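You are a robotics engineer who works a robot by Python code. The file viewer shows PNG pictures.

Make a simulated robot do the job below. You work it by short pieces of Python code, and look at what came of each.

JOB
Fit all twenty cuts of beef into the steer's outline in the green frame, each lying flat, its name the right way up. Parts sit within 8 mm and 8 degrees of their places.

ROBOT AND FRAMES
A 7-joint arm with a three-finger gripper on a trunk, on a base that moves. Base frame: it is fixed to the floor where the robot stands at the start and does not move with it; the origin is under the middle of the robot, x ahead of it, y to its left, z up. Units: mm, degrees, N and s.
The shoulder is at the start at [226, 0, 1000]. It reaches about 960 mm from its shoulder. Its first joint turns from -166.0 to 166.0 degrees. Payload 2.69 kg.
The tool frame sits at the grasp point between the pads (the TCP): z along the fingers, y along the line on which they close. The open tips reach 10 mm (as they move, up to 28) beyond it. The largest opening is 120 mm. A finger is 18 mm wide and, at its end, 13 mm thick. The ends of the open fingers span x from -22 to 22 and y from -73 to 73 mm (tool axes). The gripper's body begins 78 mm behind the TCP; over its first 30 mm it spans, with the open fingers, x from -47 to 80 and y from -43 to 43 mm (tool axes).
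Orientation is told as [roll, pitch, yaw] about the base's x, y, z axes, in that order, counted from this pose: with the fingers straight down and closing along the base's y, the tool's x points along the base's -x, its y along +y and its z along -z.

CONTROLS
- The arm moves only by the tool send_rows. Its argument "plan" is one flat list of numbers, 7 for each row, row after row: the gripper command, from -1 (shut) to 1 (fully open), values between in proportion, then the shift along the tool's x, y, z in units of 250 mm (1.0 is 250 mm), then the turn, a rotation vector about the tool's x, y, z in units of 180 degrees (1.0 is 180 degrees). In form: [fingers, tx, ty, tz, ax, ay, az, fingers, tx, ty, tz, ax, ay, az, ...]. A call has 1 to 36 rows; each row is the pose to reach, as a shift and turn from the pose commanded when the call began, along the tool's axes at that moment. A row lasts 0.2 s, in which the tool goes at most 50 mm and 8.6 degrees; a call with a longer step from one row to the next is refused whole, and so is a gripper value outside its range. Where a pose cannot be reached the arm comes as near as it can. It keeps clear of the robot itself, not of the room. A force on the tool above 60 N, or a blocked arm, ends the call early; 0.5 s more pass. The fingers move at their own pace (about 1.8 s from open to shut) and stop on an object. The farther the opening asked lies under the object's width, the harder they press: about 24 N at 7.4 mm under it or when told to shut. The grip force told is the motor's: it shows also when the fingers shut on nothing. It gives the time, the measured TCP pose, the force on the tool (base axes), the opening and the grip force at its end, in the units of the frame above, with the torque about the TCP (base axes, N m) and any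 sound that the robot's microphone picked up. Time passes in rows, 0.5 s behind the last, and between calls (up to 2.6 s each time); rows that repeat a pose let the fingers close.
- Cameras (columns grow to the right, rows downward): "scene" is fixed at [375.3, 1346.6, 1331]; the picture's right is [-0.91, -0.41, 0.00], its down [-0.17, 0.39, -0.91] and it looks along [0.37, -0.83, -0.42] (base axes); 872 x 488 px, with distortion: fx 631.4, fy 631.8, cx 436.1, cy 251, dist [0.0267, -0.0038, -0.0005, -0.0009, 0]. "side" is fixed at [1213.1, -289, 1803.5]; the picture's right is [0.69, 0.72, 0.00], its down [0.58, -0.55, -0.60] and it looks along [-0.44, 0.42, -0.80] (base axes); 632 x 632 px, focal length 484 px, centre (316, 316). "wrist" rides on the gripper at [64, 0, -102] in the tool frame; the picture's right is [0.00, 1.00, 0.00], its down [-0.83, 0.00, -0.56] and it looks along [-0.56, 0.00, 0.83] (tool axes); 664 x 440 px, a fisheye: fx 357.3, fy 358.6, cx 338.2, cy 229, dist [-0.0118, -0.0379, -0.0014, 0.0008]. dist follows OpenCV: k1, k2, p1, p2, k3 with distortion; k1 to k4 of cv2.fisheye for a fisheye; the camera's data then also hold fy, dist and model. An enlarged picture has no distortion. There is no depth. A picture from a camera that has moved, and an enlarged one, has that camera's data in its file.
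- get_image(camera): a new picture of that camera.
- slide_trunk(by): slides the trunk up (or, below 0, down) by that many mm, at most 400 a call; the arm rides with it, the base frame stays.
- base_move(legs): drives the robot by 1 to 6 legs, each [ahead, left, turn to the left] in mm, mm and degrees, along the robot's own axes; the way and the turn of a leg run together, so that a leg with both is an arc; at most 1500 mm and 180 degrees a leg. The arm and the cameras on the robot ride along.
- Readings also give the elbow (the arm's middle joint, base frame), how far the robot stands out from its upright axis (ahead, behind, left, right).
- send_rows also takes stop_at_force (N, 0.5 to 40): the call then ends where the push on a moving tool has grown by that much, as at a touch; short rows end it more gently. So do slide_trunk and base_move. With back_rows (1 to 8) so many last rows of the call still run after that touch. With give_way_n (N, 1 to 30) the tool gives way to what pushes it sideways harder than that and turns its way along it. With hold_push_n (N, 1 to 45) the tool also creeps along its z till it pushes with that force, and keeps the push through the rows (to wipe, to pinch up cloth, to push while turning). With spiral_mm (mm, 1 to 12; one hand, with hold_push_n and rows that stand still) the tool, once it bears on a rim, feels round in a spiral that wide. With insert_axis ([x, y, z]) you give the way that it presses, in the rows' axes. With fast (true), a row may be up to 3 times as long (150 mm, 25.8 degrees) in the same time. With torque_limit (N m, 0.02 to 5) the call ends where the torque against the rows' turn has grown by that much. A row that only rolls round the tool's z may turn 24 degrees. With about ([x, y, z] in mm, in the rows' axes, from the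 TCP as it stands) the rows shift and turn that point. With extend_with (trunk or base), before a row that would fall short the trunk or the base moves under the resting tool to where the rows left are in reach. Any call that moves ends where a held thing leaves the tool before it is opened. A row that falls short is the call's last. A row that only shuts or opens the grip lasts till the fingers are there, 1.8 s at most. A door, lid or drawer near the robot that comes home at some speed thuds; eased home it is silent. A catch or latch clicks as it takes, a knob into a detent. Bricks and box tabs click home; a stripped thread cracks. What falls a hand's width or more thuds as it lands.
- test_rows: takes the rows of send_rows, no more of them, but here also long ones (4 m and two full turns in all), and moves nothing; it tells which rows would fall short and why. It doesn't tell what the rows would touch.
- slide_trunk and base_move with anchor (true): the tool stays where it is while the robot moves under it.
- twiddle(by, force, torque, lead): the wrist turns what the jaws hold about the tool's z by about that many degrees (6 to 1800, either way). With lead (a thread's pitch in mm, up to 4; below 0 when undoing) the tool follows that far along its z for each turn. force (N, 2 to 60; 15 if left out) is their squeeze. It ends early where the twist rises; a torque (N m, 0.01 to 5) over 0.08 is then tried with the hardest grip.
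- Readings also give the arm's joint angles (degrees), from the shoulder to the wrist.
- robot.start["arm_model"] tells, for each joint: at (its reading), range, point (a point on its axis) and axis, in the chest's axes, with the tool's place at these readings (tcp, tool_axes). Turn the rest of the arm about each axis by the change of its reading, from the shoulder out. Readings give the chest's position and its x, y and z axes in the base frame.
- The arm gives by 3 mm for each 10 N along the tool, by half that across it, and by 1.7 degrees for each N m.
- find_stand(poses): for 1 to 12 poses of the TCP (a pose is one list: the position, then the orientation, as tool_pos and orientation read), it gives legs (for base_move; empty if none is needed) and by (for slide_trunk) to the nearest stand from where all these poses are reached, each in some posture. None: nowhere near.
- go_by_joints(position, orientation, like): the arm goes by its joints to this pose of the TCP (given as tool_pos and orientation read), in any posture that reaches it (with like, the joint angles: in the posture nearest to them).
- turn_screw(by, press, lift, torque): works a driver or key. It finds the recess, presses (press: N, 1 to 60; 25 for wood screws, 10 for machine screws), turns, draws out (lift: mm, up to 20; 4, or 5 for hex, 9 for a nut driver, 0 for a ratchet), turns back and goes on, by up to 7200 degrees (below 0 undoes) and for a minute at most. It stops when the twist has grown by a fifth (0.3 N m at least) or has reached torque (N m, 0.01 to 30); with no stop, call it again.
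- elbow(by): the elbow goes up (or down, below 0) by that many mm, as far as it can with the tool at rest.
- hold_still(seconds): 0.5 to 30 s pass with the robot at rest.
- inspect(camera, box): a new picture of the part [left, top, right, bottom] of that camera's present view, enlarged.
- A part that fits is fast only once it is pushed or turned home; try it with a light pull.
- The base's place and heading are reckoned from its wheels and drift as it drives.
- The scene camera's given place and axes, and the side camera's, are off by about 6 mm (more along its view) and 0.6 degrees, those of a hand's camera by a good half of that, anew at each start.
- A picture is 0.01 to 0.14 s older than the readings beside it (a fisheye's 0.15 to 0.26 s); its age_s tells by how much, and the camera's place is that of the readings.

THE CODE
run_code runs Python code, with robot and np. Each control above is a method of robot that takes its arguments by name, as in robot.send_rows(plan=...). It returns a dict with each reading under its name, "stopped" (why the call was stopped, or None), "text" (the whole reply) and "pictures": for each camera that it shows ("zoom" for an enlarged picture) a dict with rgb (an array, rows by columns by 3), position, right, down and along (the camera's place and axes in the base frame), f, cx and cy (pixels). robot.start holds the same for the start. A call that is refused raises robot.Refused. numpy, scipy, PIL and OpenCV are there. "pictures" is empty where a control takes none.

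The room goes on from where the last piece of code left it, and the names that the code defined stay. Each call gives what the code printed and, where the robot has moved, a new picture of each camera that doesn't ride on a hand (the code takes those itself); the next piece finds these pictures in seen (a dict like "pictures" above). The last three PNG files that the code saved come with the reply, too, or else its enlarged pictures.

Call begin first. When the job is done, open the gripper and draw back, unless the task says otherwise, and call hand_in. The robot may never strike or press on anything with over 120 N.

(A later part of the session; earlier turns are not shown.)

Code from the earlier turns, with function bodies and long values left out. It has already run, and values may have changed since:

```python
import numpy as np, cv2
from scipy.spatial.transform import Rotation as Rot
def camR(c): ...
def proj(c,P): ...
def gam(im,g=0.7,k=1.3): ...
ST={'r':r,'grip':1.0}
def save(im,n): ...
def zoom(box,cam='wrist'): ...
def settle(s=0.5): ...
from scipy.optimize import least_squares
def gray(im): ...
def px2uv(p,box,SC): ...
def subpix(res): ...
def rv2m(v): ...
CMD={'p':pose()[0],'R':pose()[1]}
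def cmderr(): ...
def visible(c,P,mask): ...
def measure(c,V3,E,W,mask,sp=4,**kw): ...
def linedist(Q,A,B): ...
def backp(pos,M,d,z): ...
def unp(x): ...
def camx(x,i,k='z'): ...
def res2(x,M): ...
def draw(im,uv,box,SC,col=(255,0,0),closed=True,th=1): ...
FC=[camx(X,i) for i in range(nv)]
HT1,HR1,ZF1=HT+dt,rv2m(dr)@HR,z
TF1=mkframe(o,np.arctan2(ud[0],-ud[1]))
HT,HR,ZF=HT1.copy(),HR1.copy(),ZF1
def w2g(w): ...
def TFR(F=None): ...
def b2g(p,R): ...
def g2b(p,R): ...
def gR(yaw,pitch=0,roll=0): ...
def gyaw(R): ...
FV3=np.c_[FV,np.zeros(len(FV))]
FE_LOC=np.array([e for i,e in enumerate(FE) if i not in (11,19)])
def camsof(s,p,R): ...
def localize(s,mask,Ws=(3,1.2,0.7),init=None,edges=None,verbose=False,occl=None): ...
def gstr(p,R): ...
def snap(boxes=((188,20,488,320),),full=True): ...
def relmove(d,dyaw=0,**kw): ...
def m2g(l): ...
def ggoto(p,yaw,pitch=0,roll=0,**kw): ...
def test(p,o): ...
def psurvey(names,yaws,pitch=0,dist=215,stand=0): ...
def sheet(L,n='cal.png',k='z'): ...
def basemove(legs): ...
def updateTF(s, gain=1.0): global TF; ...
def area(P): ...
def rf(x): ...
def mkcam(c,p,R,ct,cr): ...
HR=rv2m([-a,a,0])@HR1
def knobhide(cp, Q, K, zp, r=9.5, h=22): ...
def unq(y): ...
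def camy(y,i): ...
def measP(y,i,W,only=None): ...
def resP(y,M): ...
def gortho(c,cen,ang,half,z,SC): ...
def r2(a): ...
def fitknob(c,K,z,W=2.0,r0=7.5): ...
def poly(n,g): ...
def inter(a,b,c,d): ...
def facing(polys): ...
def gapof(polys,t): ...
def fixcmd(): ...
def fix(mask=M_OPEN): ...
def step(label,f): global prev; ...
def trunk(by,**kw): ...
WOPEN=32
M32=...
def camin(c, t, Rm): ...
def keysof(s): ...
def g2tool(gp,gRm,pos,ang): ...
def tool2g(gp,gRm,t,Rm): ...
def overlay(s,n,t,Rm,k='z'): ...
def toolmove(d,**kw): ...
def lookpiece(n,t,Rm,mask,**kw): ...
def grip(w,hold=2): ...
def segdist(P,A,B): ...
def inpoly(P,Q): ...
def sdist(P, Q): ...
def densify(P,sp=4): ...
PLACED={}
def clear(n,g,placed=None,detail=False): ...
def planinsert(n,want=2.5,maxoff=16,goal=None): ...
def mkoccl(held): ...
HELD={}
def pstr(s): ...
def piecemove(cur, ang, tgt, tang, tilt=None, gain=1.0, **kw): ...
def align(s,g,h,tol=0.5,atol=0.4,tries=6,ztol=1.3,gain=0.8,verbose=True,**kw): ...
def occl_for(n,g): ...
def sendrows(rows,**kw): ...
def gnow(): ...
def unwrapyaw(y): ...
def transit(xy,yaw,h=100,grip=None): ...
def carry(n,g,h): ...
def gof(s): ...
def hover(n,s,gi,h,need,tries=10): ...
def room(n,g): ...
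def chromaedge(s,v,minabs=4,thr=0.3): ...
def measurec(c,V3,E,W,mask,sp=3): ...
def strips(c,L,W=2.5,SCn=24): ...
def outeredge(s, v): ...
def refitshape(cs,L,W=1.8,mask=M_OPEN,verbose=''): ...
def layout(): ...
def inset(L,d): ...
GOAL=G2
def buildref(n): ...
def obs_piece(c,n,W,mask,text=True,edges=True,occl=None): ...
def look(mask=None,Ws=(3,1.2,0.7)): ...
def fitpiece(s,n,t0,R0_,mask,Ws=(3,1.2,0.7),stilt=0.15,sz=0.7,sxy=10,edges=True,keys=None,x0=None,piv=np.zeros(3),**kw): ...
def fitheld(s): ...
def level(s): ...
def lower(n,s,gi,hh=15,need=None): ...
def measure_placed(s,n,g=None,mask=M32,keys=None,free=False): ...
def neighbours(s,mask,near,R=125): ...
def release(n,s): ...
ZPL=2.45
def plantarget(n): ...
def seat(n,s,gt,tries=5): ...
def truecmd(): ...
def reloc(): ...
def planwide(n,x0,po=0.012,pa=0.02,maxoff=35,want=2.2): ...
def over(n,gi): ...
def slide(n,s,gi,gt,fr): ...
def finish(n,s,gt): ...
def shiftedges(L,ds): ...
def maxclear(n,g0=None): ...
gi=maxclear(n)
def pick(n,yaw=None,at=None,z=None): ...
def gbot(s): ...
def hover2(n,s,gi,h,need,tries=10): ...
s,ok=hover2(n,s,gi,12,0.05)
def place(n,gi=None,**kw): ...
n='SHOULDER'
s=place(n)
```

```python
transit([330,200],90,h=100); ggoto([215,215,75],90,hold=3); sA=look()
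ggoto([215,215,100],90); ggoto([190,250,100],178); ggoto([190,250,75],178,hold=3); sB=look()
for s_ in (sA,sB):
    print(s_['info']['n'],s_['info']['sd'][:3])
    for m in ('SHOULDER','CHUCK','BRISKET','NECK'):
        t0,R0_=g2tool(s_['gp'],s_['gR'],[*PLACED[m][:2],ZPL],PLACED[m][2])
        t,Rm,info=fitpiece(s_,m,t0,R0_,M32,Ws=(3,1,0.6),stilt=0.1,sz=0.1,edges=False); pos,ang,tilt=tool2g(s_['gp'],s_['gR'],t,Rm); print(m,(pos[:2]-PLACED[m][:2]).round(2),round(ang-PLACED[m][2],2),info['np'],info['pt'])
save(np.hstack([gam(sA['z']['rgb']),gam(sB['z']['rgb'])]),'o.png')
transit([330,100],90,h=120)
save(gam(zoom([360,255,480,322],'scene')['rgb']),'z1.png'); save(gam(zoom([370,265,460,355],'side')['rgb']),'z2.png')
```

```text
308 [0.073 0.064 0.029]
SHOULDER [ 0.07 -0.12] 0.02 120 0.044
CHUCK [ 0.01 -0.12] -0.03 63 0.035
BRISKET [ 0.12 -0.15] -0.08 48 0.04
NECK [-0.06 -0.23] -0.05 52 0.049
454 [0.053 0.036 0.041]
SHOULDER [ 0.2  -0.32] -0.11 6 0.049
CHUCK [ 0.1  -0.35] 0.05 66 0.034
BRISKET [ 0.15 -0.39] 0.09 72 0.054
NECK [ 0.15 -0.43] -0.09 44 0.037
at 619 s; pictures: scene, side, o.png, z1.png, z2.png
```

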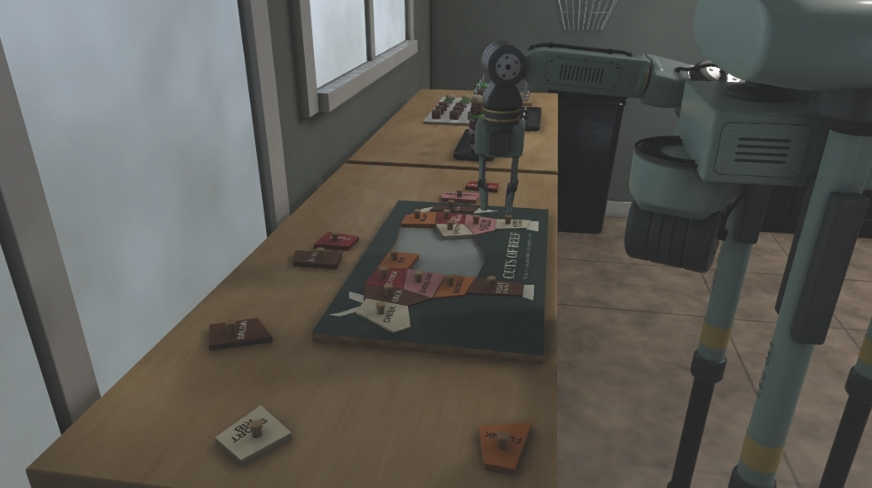

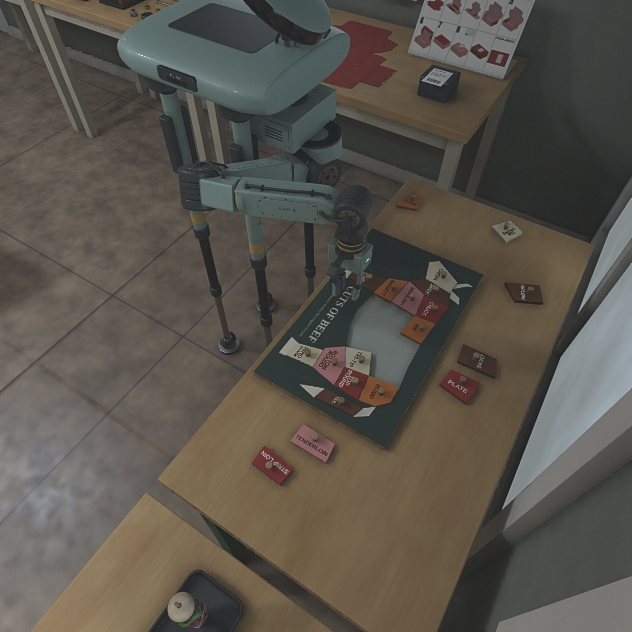

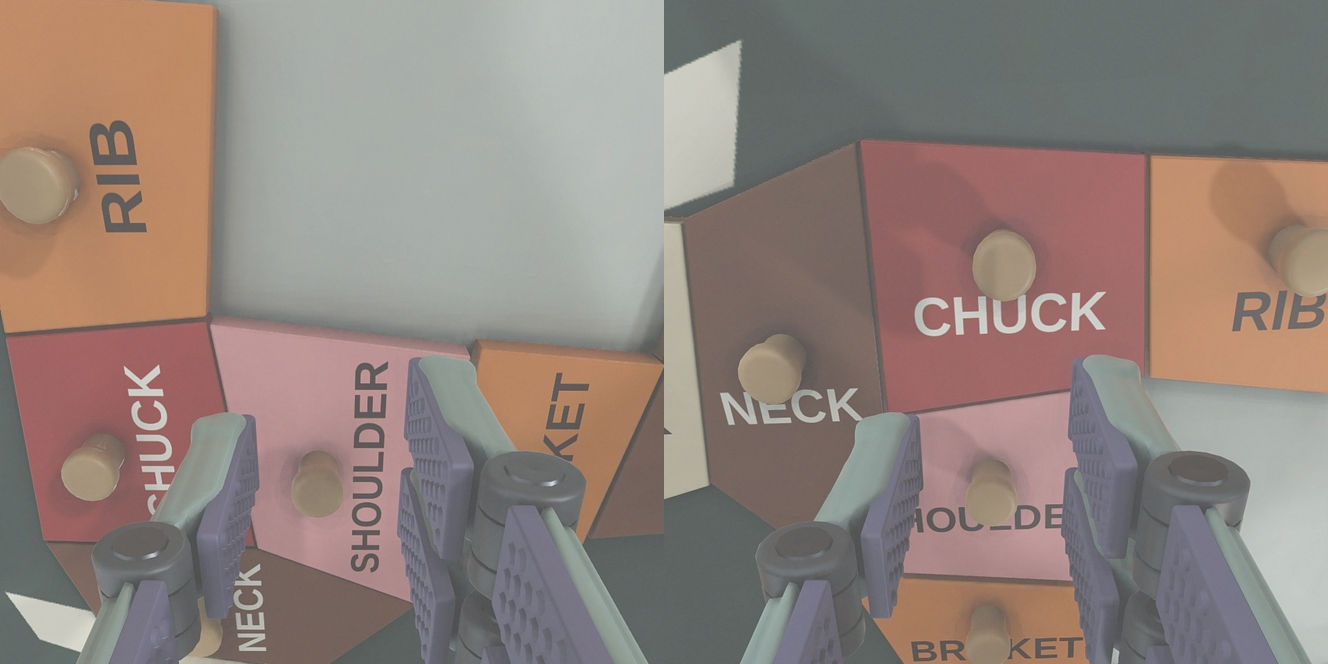

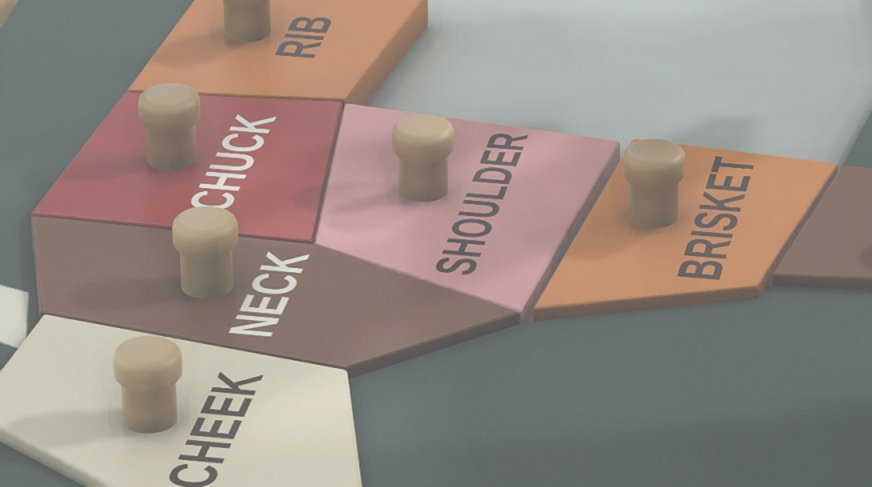

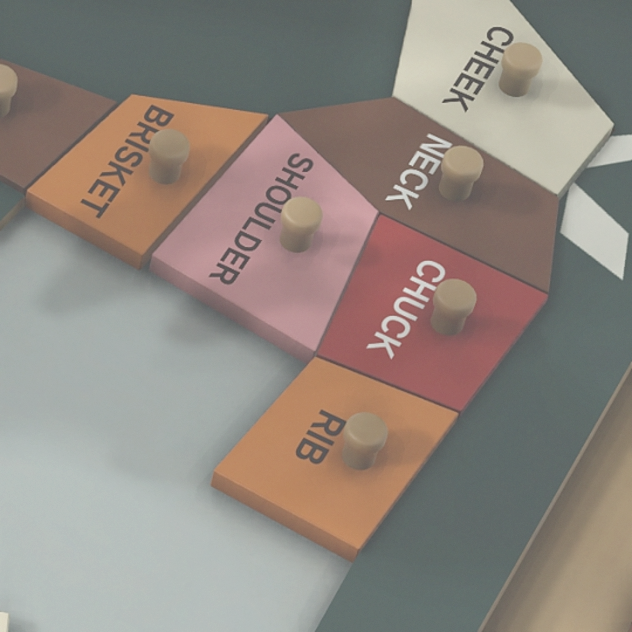

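```python
def release(n,s):
    g=np.r_[s['pos'][:2],s['ang']]
    grip(20,hold=1); HELD.clear(); PLACED[n]=g
    ST['grip']=w2g(WOPEN); relmove([0,0,55],step=14,hold=3)
    s=look(); t0,R0_=g2tool(s['gp'],s['gR'],[g[0],g[1],ZPL],g[2])
    t,Rm,info=fitpiece(s,n,t0,R0_,M32,Ws=(3,1,0.6),stilt=1,sz=2,edges=False,keys=['z']); pos,ang,tilt=tool2g(s['gp'],s['gR'],t,Rm); neighbours(s,M32,g)
    print(n,'LIES: h',pos[2].round(2),'tilt',tilt.round(2),'off goal',(PLACED[n]-GOAL[n]).round(2),'pts',info['np'],info['pt'],clear(n,PLACED[n],detail=True),'room',room(n,PLACED[n]))
    return s
n='SHORTRIB'; pick(n); s=place(n)
```

```text
SHORTRIB seen [-2.76  1.2  62.16] {'ne': 39, 'np': 49, 'edge': {1: 0.03, 2: -0.06, 3: -0.05}, 'pt': 0.008, 'x': array([-0.872, -0.544,  0.457, -0.074, -0.018,  0.016])}
  open [ 0.57  0.2  32.48] shut [ 0.69  0.65 32.49] lifted {'ne': 37, 'np': 34, 'edge': {1: -0.02, 2: -0.02, 3: -0.03}, 'pt': 0.01, 'x': array([-0.028,  0.006, -0.023,  0.011, -0.111, -0.014])} w 13.7 13.7 gf 12.1
SHORTRIB insert [ 1.74 -1.26  0.  ] {'F': 52.26, 'CHUCK': 4.58, 'RIB': 2.52, 'BRISKET': 2.5, 'SHOULDER': 4.55} target [-1.58  0.52  0.  ]
  over piece [263.25 216.19  27.68] a-0.18 tilt[ 0.08 -0.84] inhand[ 0.65  0.66 32.48] loc n463 inl1.0 sd0.127 pf33,0.009 F[0.6, 0.6, -0.6]
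  hover [262.91 218.32  14.83] -0.19 clear 1.59
  down piece [264.15 218.43   4.36] a-0.15 tilt[ 0.22 -0.71] inhand[ 0.69  0.68 32.36] loc n402 inl1.0 sd0.124 pf33,0.009 F[1.4, -0.7, 0.1] {'F': 53.0, 'CHUCK': 4.47, 'RIB': 1.77, 'BRISKET': 2.84, 'SHOULDER': 4.79}
  seat [-0.    0.24 -0.02] h 3.3 tilt [ 0.3 -0.4] clear 0.93 room 1.74 [1.0, 0.2, -0.3]
    SHORTRIB moved [-0.1   0.38 -0.11] now off goal [-1.69  1.14 -0.13]
SHORTRIB LIES: h 2.49 tilt [0.02 0.11] off goal [-1.69  1.14 -0.13] pts 51 0.006 {'F': 54.43, 'CHUCK': 0.54, 'RIB': 0.49, 'BRISKET': 2.26, 'SHOULDER': 0.68} room 2.07
at 646 s; pictures: scene, side, held.png, o.png
```

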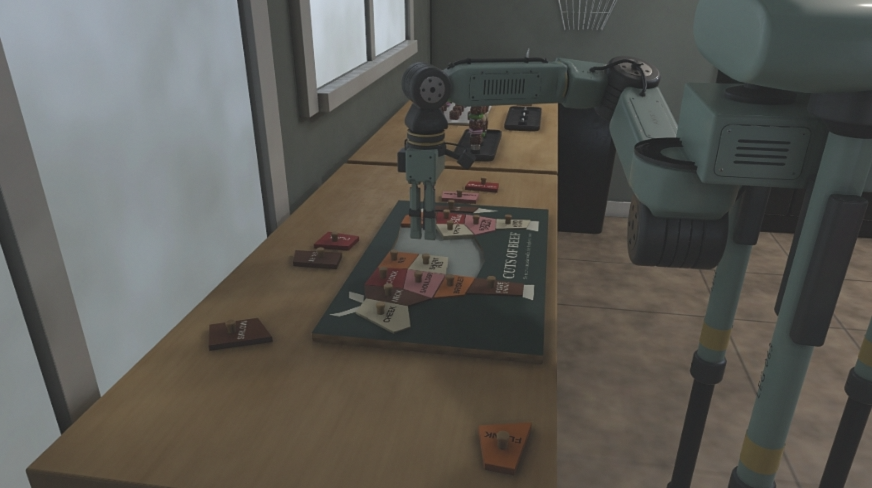

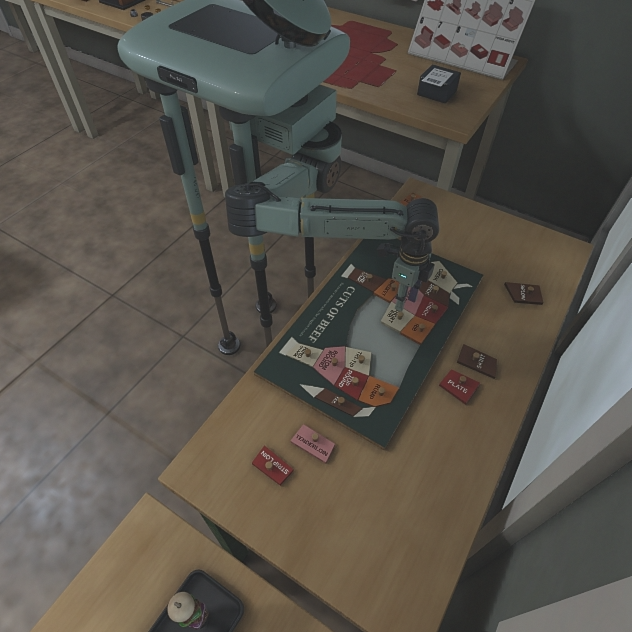

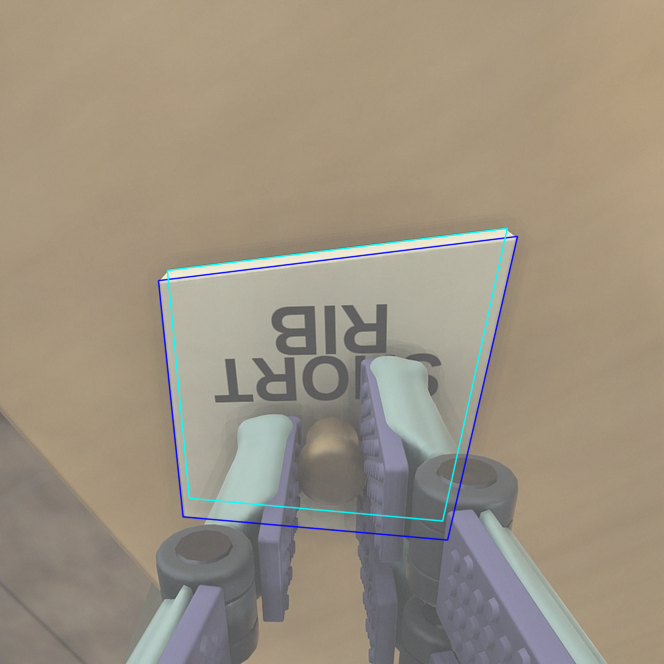

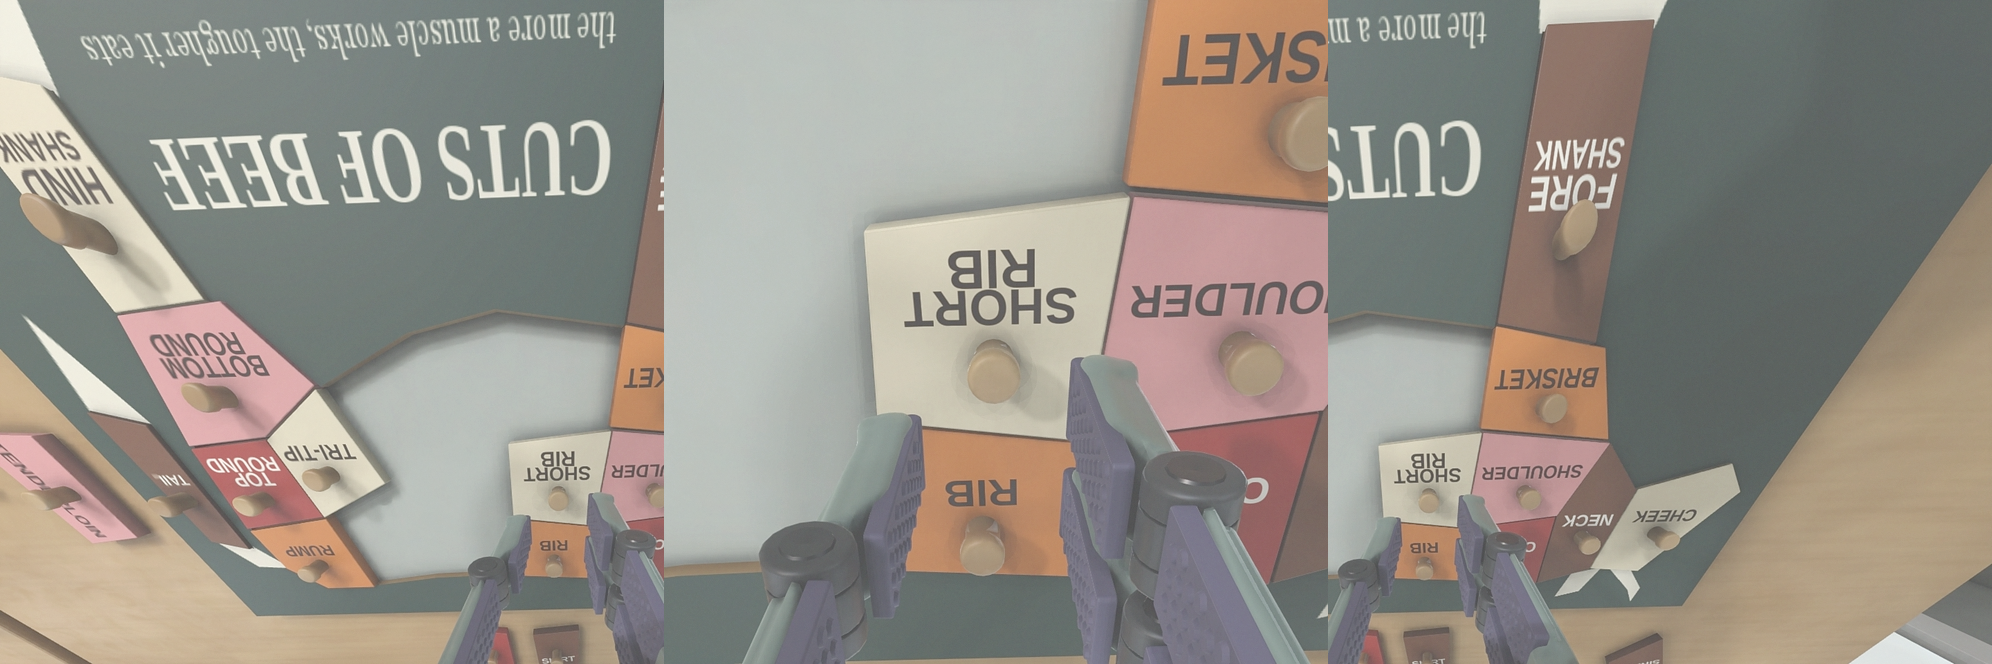

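```python
n='PLATE'; pick(n); s=place(n)
```

```text
PLATE seen [-0.25 -0.19 63.3 ] {'ne': 34, 'np': 31, 'edge': {0: -0.21, 1: -0.0, 3: 0.0}, 'pt': 0.008, 'x': array([ 0.788, -0.107,  0.191, -0.085, -0.013,  0.034])}
  open [ 0.16  0.75 32.41] shut [ 0.23  0.79 32.39] lifted {'ne': 36, 'np': 16, 'edge': {1: 0.02, 3: 0.02}, 'pt': 0.013, 'x': array([-0.035, -0.001,  0.038, -0.087, -0.113, -0.007])} w 13.9 13.9 gf 11.8
PLATE insert [ 0.61  0.79 -0.14] {'F': 1.43, 'FORE': 3.33, 'BRISKET': 1.45, 'SHOULDER': 3.76, 'SHORTRIB': 1.43} target [-0.76 -0.15  0.  ]
  over piece [260.82 158.74  27.81] a-0.30 tilt[0.13 0.29] inhand[ 0.24  0.78 32.27] loc n299 inl1.0 sd0.06 pf19,0.01 F[0.0, -0.6, -1.0]
  hover [261.41 156.48  14.95] -0.35 clear 0.4
  hover [261.17 157.53  14.89] -0.33 clear 1.38
  down piece [260.01 157.56   3.68] a-0.30 tilt[0.26 0.64] inhand[ 0.29  0.78 32.22] loc n102 inl0.98 sd0.118 pf19,0.014 F[-0.2, 0.2, -0.5] {'F': 1.44, 'FORE': 2.86, 'BRISKET': 0.44, 'SHOULDER': 2.79, 'SHORTRIB': 1.22}
  seat [ 0.7  -0.12 -0.19] h 3.5 tilt [0.1 0.3] clear 0.27 room 0.85 [0.4, 1.2, -1.3]
  seat [-0.16 -0.06 -0.16] h 3.4 tilt [0.2 0.4] clear -0.0 room 1.72 [1.4, -0.4, -1.7]
    BRISKET moved [-0.31  0.06  0.22] now off goal [-0.36 -0.08  0.08]
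    SHOULDER moved [ 0.04 -0.02 -0.34] now off goal [-1.46  0.96 -0.25]
PLATE LIES: h 2.52 tilt [-0.02  0.01] off goal [-1.01 -0.04 -0.14] pts 34 0.005 {'F': 0.41, 'FORE': 1.69, 'BRISKET': 0.08, 'SHOULDER': 2.81, 'SHORTRIB': 2.23} room 1.83
at 671 s; pictures: scene, side, held.png, o.png
```

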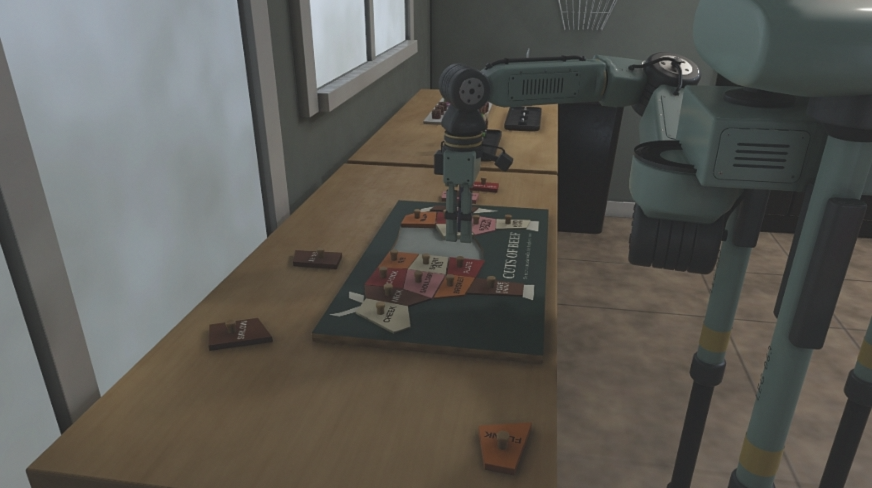

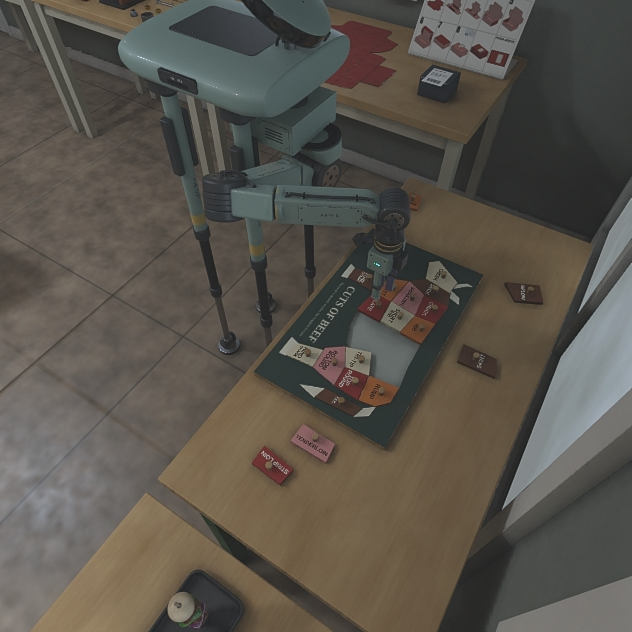

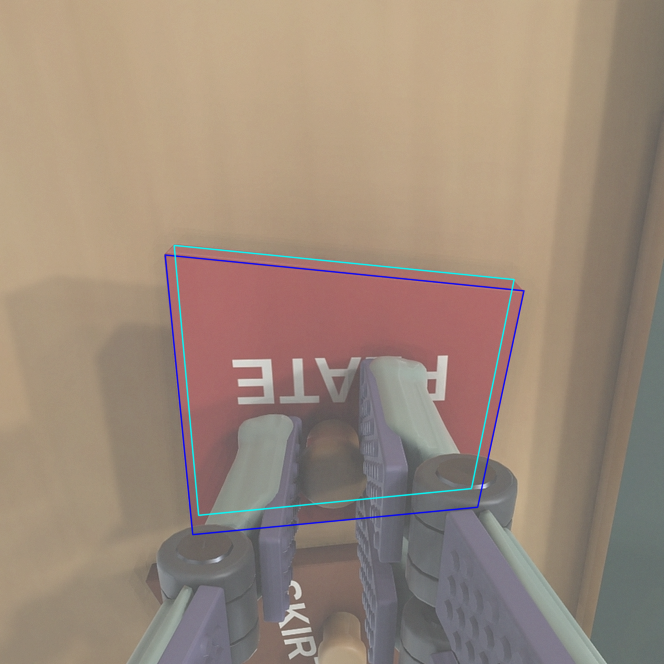

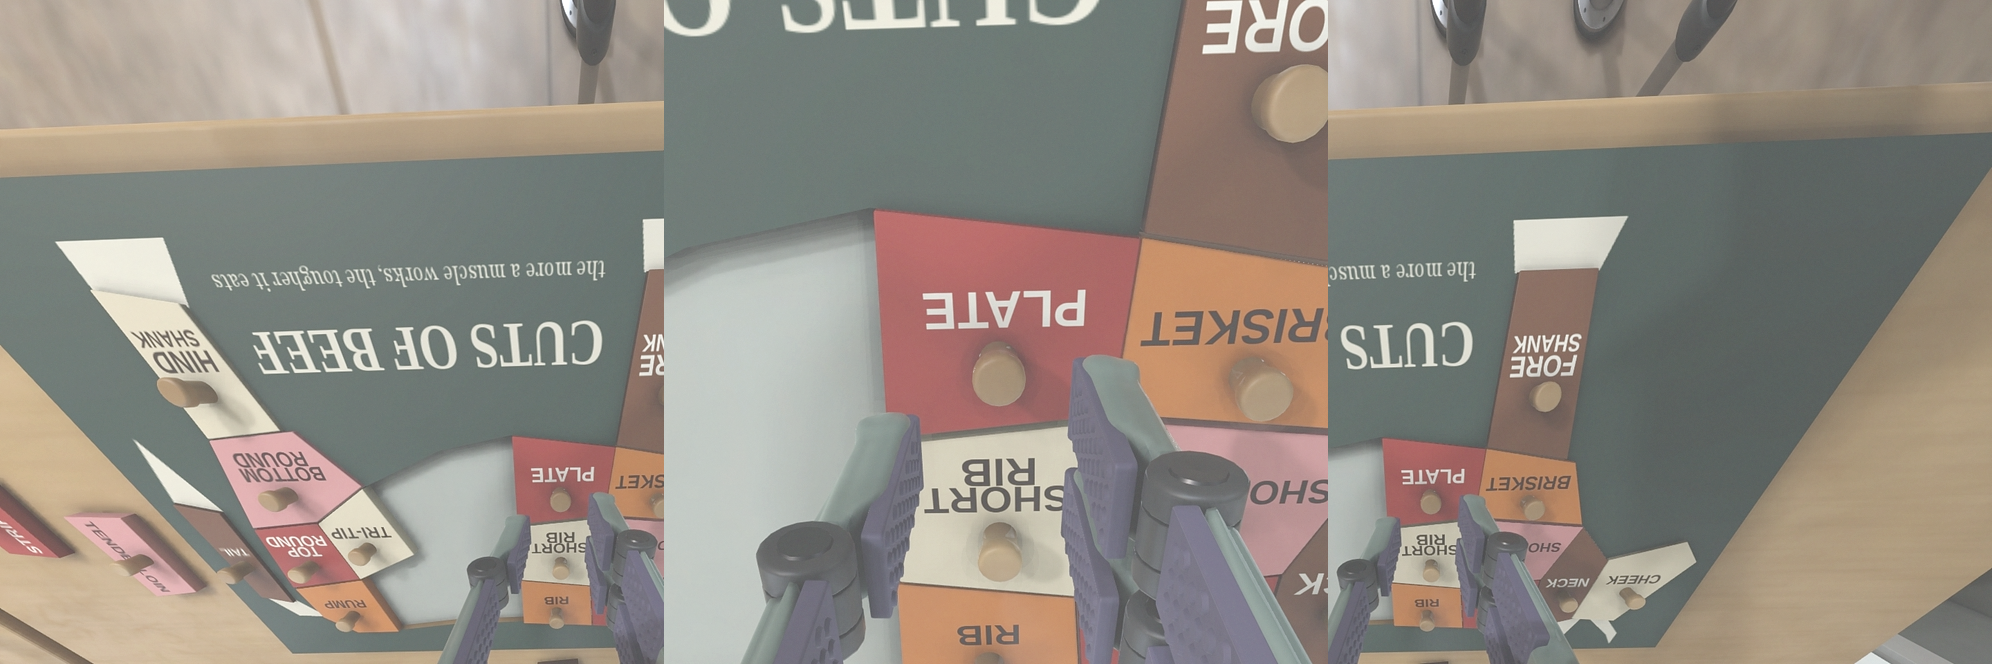

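```python
TBOX=(222,458,25,85); TS=3
def gortho2(c,box,SC,z=0):
    us=np.arange(box[0],box[1],1/SC)+0.5/SC; vs=np.arange(box[3],box[2],-1/SC)-0.5/SC; U,V_=np.meshgrid(us,vs)
    p=proj(c,np.c_[U.ravel(),V_.ravel(),np.full(U.size,z)]).reshape(U.shape+(2,)).astype(np.float32); return cv2.remap(c['rgb'],p[...,0],p[...,1],cv2.INTER_CUBIC)
A1=TFR(TF1); cT=camin(FC[20],TF1['o']+[0,0,ZF1],A1.T); TREF=gray(gortho2(cT,TBOX,TS))
m=np.zeros(TREF.shape,np.uint8); m[25:100,25:-25]=255
TP=cv2.goodFeaturesToTrack(cv2.GaussianBlur(TREF,(0,0),1.5),70,0.05,12,mask=m,blockSize=7).reshape(-1,2).astype(int); TXY=np.c_[px2uv(TP,TBOX,TS),np.zeros(len(TP))]
def obs_title(c,W,mask,occl):
    ok=np.ones(len(TP),bool)
    for dx,dy in((4,4),(4,-4),(-4,4),(-4,-4)):
        ok&=visible(c,TXY+[dx,dy,0],mask)
        if occl is not None: ok&=~occl(c,TXY+[dx,dy,0])
    ok&=np.linalg.norm(TXY-c['position'],axis=1)<300
    out=[]
    if ok.any():
        g=gray(gortho2(c,TBOX,TS)); h=12; Wp=min(int(W*TS)+2,12)
        for (x,y),X_ in zip(TP[ok],TXY[ok]):
            l,mv=subpix(cv2.matchTemplate(g[y-h-Wp:y+h+Wp+1,x-h-Wp:x+h+Wp+1],TREF[y-h:y+h+1,x-h:x+h+1],cv2.TM_CCOEFF_NORMED))
            if mv>0.9:
                Q=X_+np.array([l[0]-Wp,-(l[1]-Wp),0])/TS; d=camR(c)@(Q-c['position']); out.append((*X_[:2],*(d/np.linalg.norm(d))))
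    return np.array(out).reshape(-1,5)
def localize(s,mask,Ws=(3,1.2,0.7),init=None,verbose=False,occl=None):
    p0,R0_=init if init is not None else b2g(s['p'],s['R']); Rr=b2g(s['p'],s['R'])[1]; Ee=FE_LOC; x=np.zeros(6)
    for W in Ws:
        cs=camsof(s,p0+x[:3],rv2m(x[3:])@R0_); Ms=[]; po=[]
        for c in cs:
            es,d,o=measure(c,FV3,Ee,W,mask,sp=3,minabs=8)
            Q=backp(c['position'],camR(c),d,0); dist=np.linalg.norm(Q-c['position'],axis=1)
            k=np.ones(len(es),bool) if occl is None else ~occl(c,Q)
            sig=0.03+0.2*dist/c['f']*(dist/c['position'][2])**0.7
            Ms.append((es[k],d[k],sig[k])); po.append(obs_title(c,W,mask,occl))
        es=np.concatenate([m[0] for m in Ms]);d=np.vstack([m[1] for m in Ms]);sig=np.concatenate([m[2] for m in Ms]); po=np.vstack(po)
        A,B=FV3[Ee[es,0]],FV3[Ee[es,1]]; sc=max(1,W/1.5)
        def f(x):
            R=rv2m(x[3:])@R0_; cp=p0+x[:3]+R@HT; M=HR@R.T; e=Rot.from_matrix(R@Rr.T).as_rotvec(degrees=True)
            return np.r_[linedist(backp(cp,M,d,0),A,B)/(sig*sc),((backp(cp,M,po[:,2:],0)[:,:2]-po[:,:2])/(0.15*sc)).ravel(),e[:2]/0.12,x[:3]/5,x[5]/1]
        sol=least_squares(f,x,loss='cauchy'); x=sol.x
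    ra=f(x); rr=ra[:len(es)]; sd=np.sqrt(np.diag(np.linalg.inv(sol.jac.T@sol.jac)))
    info=dict(n=len(es)+len(po),nt=len(po),tmed=round(float(np.median(abs(ra[len(es):len(es)+2*len(po)])))*0.15,3) if len(po) else None,inl=round(float(np.mean(abs(rr)<2)),2),med=round(float(np.median(abs(rr*sig))),3),sd=sd.round(3),x=x.round(2))
    s['gp'],s['gR']=p0+x[:3],rv2m(x[3:])@R0_; s['info']=info
    return s['gp'],s['gR']
old=gstr(s['gp'],s['gR']); localize(s,M32,occl=mkoccl(None)); print(old,gstr(s['gp'],s['gR']),s['info'])
assert s['info']['tmed']<0.12
n='SIRLOIN'
gi=planinsert(n); print((gi-GOAL[n]).round(2),clear(n,gi,detail=True))
gi2=planwide(n,(-10,-3,0),po=0.02,pa=0.05,maxoff=20); print((gi2-GOAL[n]).round(2),clear(n,gi2,detail=True)); gt=plantarget(n); print([round(float(clear(n,gi2+(gt-gi2)*f)),2) for f in np.linspace(0,1,8)])
pick(n)
```

```text
[260.89 155.99 90.59] r-0.09 p-0.26 y-1.74 [260.89 155.97 90.58] r-0.09 p-0.26 y-1.74 {'n': 666, 'nt': 92, 'tmed': 0.016, 'inl': 1.0, 'med': 0.054, 'sd': array([0.025, 0.024, 0.019, 0.009, 0.005, 0.007]), 'x': array([ 0.67,  0.5 ,  0.25,  0.04, -0.03, -0.03])}
[-10.94  -3.42  -0.  ] {'F': 2.51, 'TOP': 12.87, 'RUMP': 11.76, 'TRITIP': 2.5}
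[-8.9  -2.86  0.  ] {'F': 2.21, 'TOP': 10.77, 'RUMP': 9.66, 'TRITIP': 2.2}
[2.2, 1.98, 1.77, 1.54, 1.3, 1.07, 0.83, 0.25]
SIRLOIN seen [ 0.67  1.11 63.72] {'ne': 50, 'np': 30, 'edge': {0: -0.06, 1: -0.05, 2: -0.02}, 'pt': 0.006, 'x': array([-0.299, -1.179, -0.196, -0.022,  0.011,  0.1  ])}
  open [ 0.1   0.78 31.35] shut [ 0.1   0.68 31.33] lifted {'ne': 42, 'np': 11, 'edge': {0: 0.15, 1: 0.19, 2: 0.17}, 'pt': 0.027, 'x': array([-0.109, -0.057,  0.172,  0.039, -0.474, -0.169])} w 13.4 13.4 gf 11.5
at 682 s; pictures: scene, side, held.png
```

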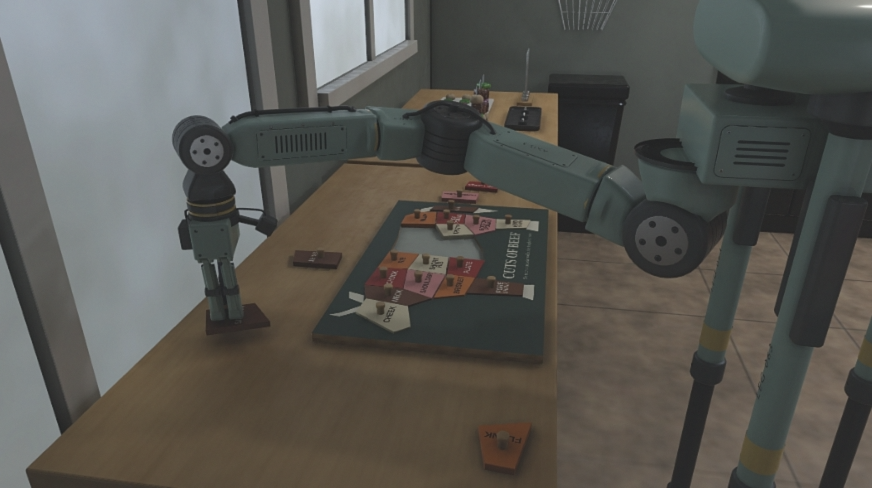

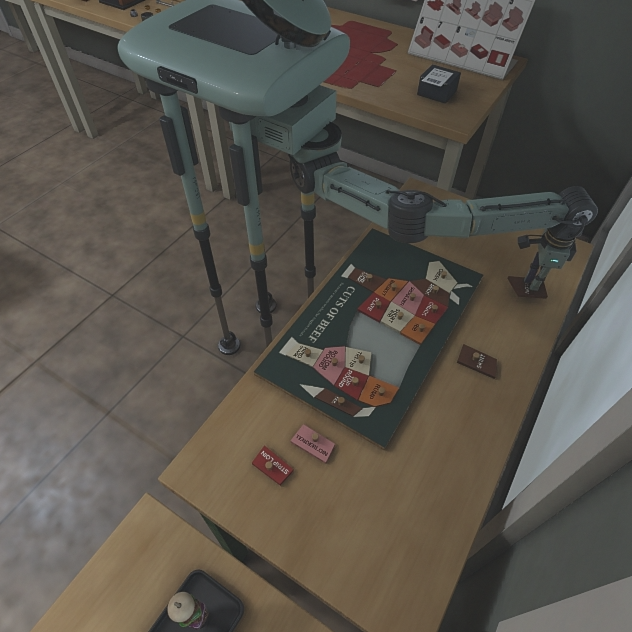

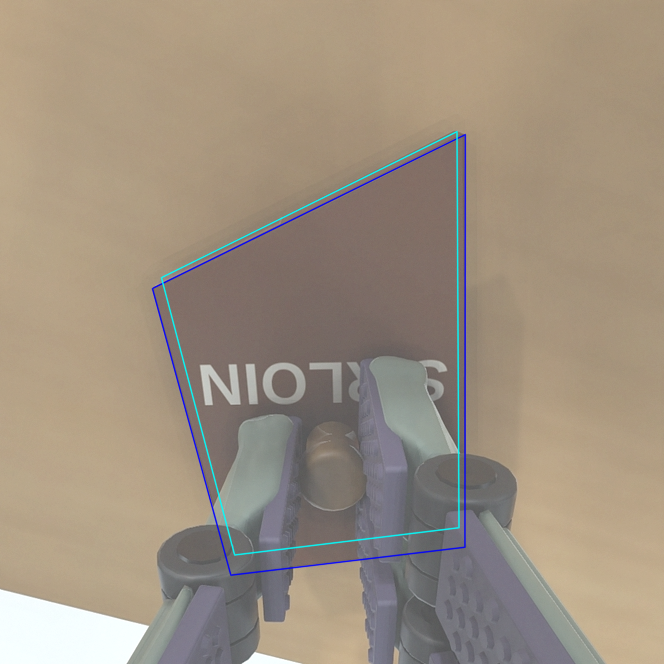

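```python
gt=plantarget(n)+[0.5,0,0]; print((gt-GOAL[n]).round(2))
s=over(n,gi); s=lower(n,s,gi); s=finish(n,s,gt)
```

```text
[ 0.86 -0.54  0.13]
  over piece [403.72 267.37  27.98] a0.01 tilt[-0.09 -0.26] inhand[ 0.15  0.69 31.35] loc n350 inl1.0 sd0.142 pf11,0.013 F[0.5, 0.2, -0.7]
  hover [403.28 267.95  15.32] 0.13 clear 2.44
  down piece [402.4  267.95   4.  ] a0.18 tilt[ 0.27 -0.2 ] inhand[ 0.15  0.74 31.33] loc n263 inl1.0 sd0.177 pf11,0.009 F[0.4, -0.1, -0.8] {'F': 2.3, 'TOP': 13.68, 'RUMP': 12.71, 'TRITIP': 2.87}
  seat [-0.17 -0.51 -0.28] h 2.7 tilt [-0.4 -0. ] clear -0.16 room 1.29 [-0.3, -0.8, -0.4]
    TRITIP moved [ 0.32 -0.16 -0.01] now off goal [ 1.24 -0.16  0.12]
SIRLOIN LIES: h 2.31 tilt [0.02 0.02] off goal [ 0.63 -1.07  0.03] pts 30 0.004 {'F': 1.59, 'TOP': 1.43, 'RUMP': 0.35, 'TRITIP': 0.34} room 1.39
at 698 s; pictures: scene, side, o.png
```

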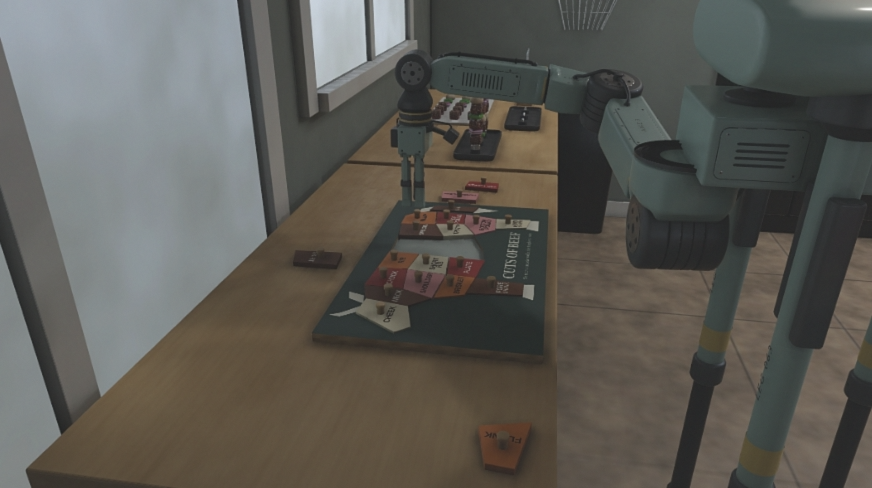

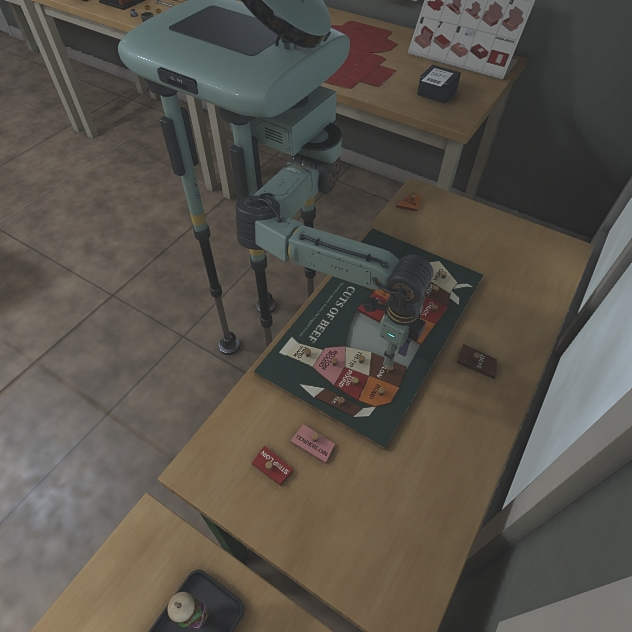

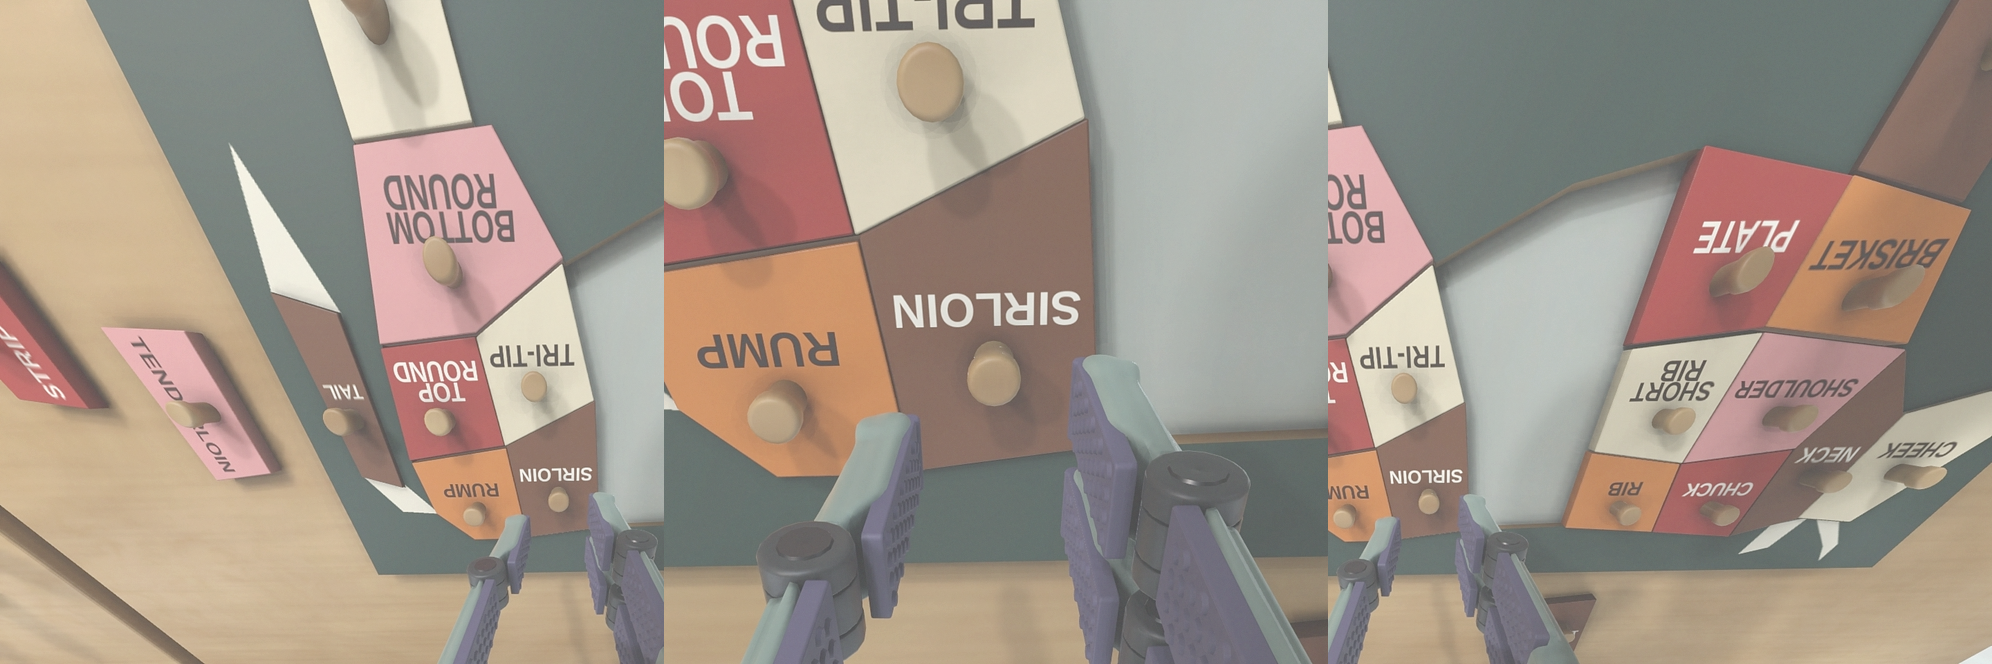

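```python
transit([130,190],0,h=120); settle()
basemove([[0,-225,0]]); settle()
s=reloc(); s=truecmd()
n='STRIP'
gi=planinsert(n,maxoff=20); print((gi-GOAL[n]).round(2),clear(n,gi,detail=True)); gt=plantarget(n); print((gt-GOAL[n]).round(2),[round(float(clear(n,gi+(gt-gi)*f)),2) for f in np.linspace(0,1,8)])
```

```text
base [180.8, 430.2, 13.6] -> [231.7, 217.5, 13.2] None (array([-1.4,  2.6, -0.7]), array([ 0.02, -0.1 ,  0.09]))
{'n': 664, 'nt': 109, 'tmed': 0.015, 'inl': 1.0, 'med': 0.059, 'sd': array([0.029, 0.034, 0.021, 0.012, 0.006, 0.008]), 'x': array([ 2.18,  0.15,  0.6 , -0.01,  0.03,  0.01])}
TF [543.2 588.4   0. ] 14.21 base uv [[ 283. -393.]]
cmd err [-1.5  1.9 -0.8] [-0.   -0.16  0.09]
[  0.36 -13.85   0.  ] {'F': 14.49, 'RIB': 2.5, 'SHORTRIB': 5.44, 'SIRLOIN': 2.5}
[ 0.21  0.39 -0.  ] [2.5, 2.32, 2.15, 1.97, 1.79, 1.62, 1.44, 0.25]
at 705 s; pictures: scene, side, 1298_zoom.png, 1299_zoom.png, 1300_zoom.png
```

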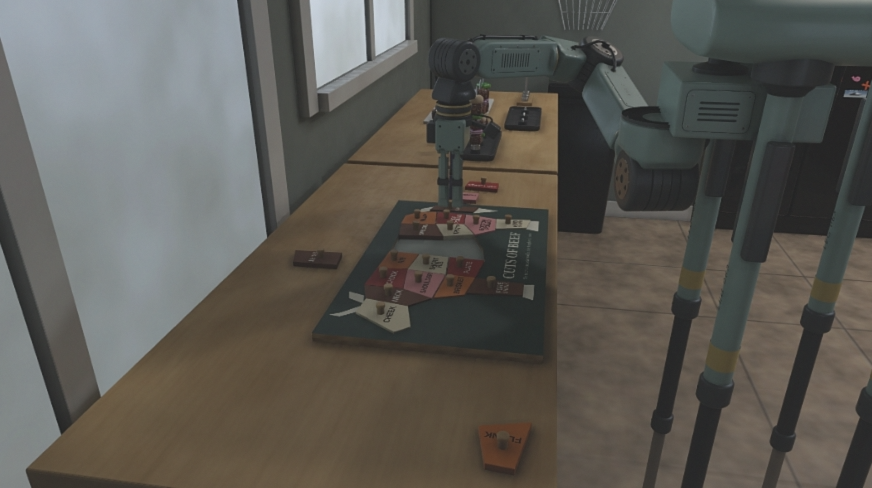

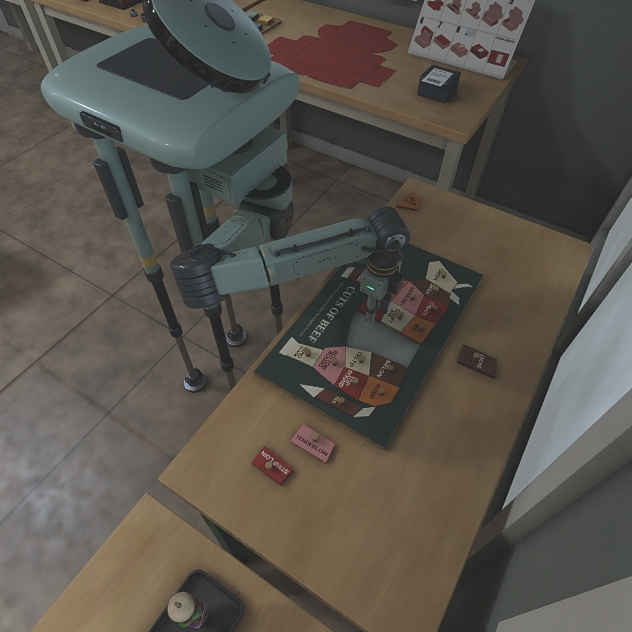

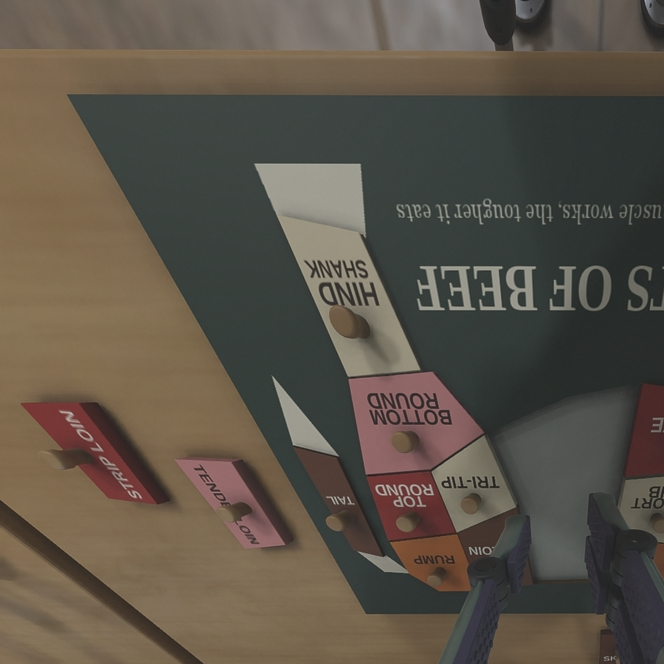

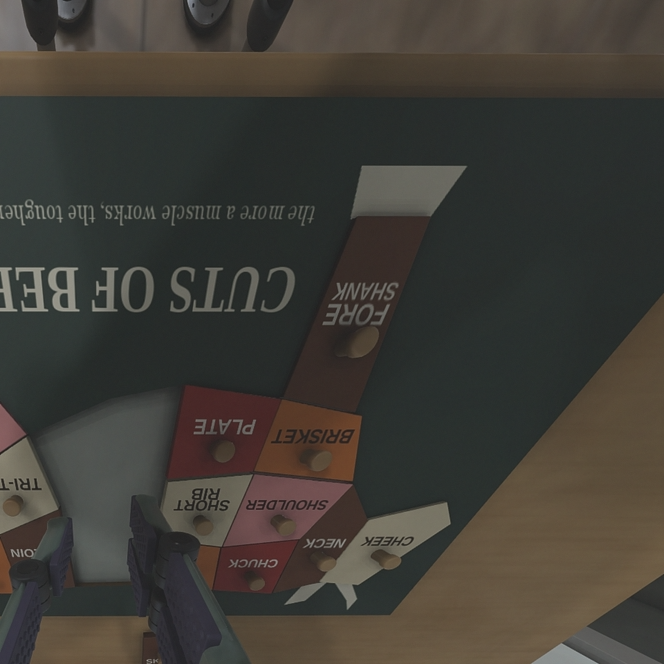

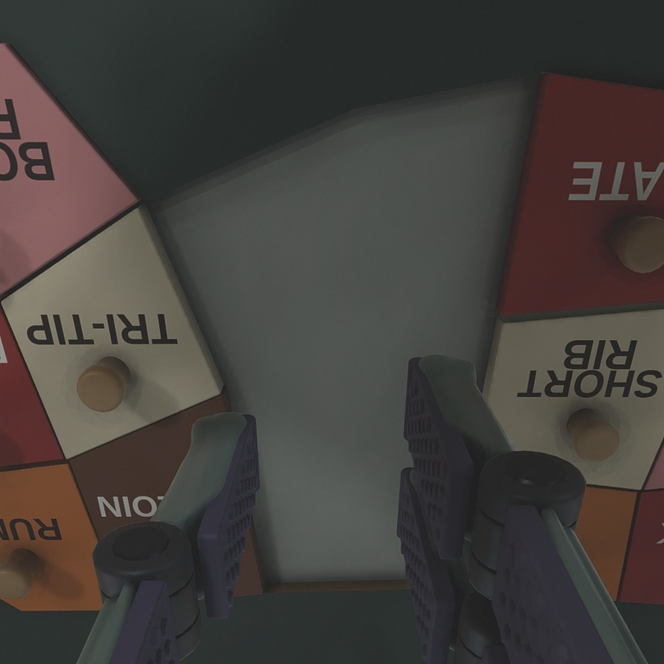

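```python
CMD['p']=CMD['p']+[-1.3,2.0,-0.7]
pick(n); gt=gt+[0,0.2,0]; s=over(n,gi); s=lower(n,s,gi); s=finish(n,s,gt)
```

```text
STRIP seen [-1.34 -1.51 62.65] {'ne': 22, 'np': 34, 'edge': {1: -0.01, 2: -0.12, 3: -0.06}, 'pt': 0.008, 'x': array([-0.649, -0.044, -0.186, -0.028, -0.014, -0.035])}
  open [ 0.16  1.13 32.87] shut [ 0.22  0.68 32.83] lifted {'ne': 27, 'np': 18, 'edge': {1: -0.07, 2: -0.11, 3: -0.13}, 'pt': 0.011, 'x': array([-0.002,  0.045, -0.001, -0.24 ,  0.031,  0.045])} w 13.7 13.7 gf 12.1
  over piece [341.39 272.51  28.74] a0.26 tilt[-0.07 -0.13] inhand[ 0.25  0.7  32.81] loc n335 inl1.0 sd0.173 pf19,0.013 F[-0.4, -0.8, 0.9]
  hover [345.31 271.52  14.03] 0.18 clear 0.54
  hover [343.18 272.26  15.15] 0.2 clear 2.39
  down piece [343.26 272.58   5.02] a0.20 tilt[-0.26 -0.24] inhand[ 0.22  0.69 32.8 ] loc n276 inl1.0 sd0.204 pf19,0.013 F[-0.7, -0.2, 0.3] {'F': 13.86, 'RIB': 2.45, 'SHORTRIB': 5.71, 'SIRLOIN': 2.46}
  seat [ 0.19 -0.26  0.14] h 3.0 tilt [-0.3 -0.3] clear 0.22 room 1.32 [-0.2, 0.3, -0.4]
    SHORTRIB moved [-0.16 -0.31 -0.04] now off goal [-1.8   0.97 -0.18]
STRIP LIES: h 2.47 tilt [0.08 0.22] off goal [0.32 0.29 0.1 ] pts 41 0.009 {'F': 0.28, 'RIB': 1.93, 'SHORTRIB': 18.46, 'SIRLOIN': 1.22} room 1.31
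at 732 s; pictures: scene, side, held.png, o.png
```

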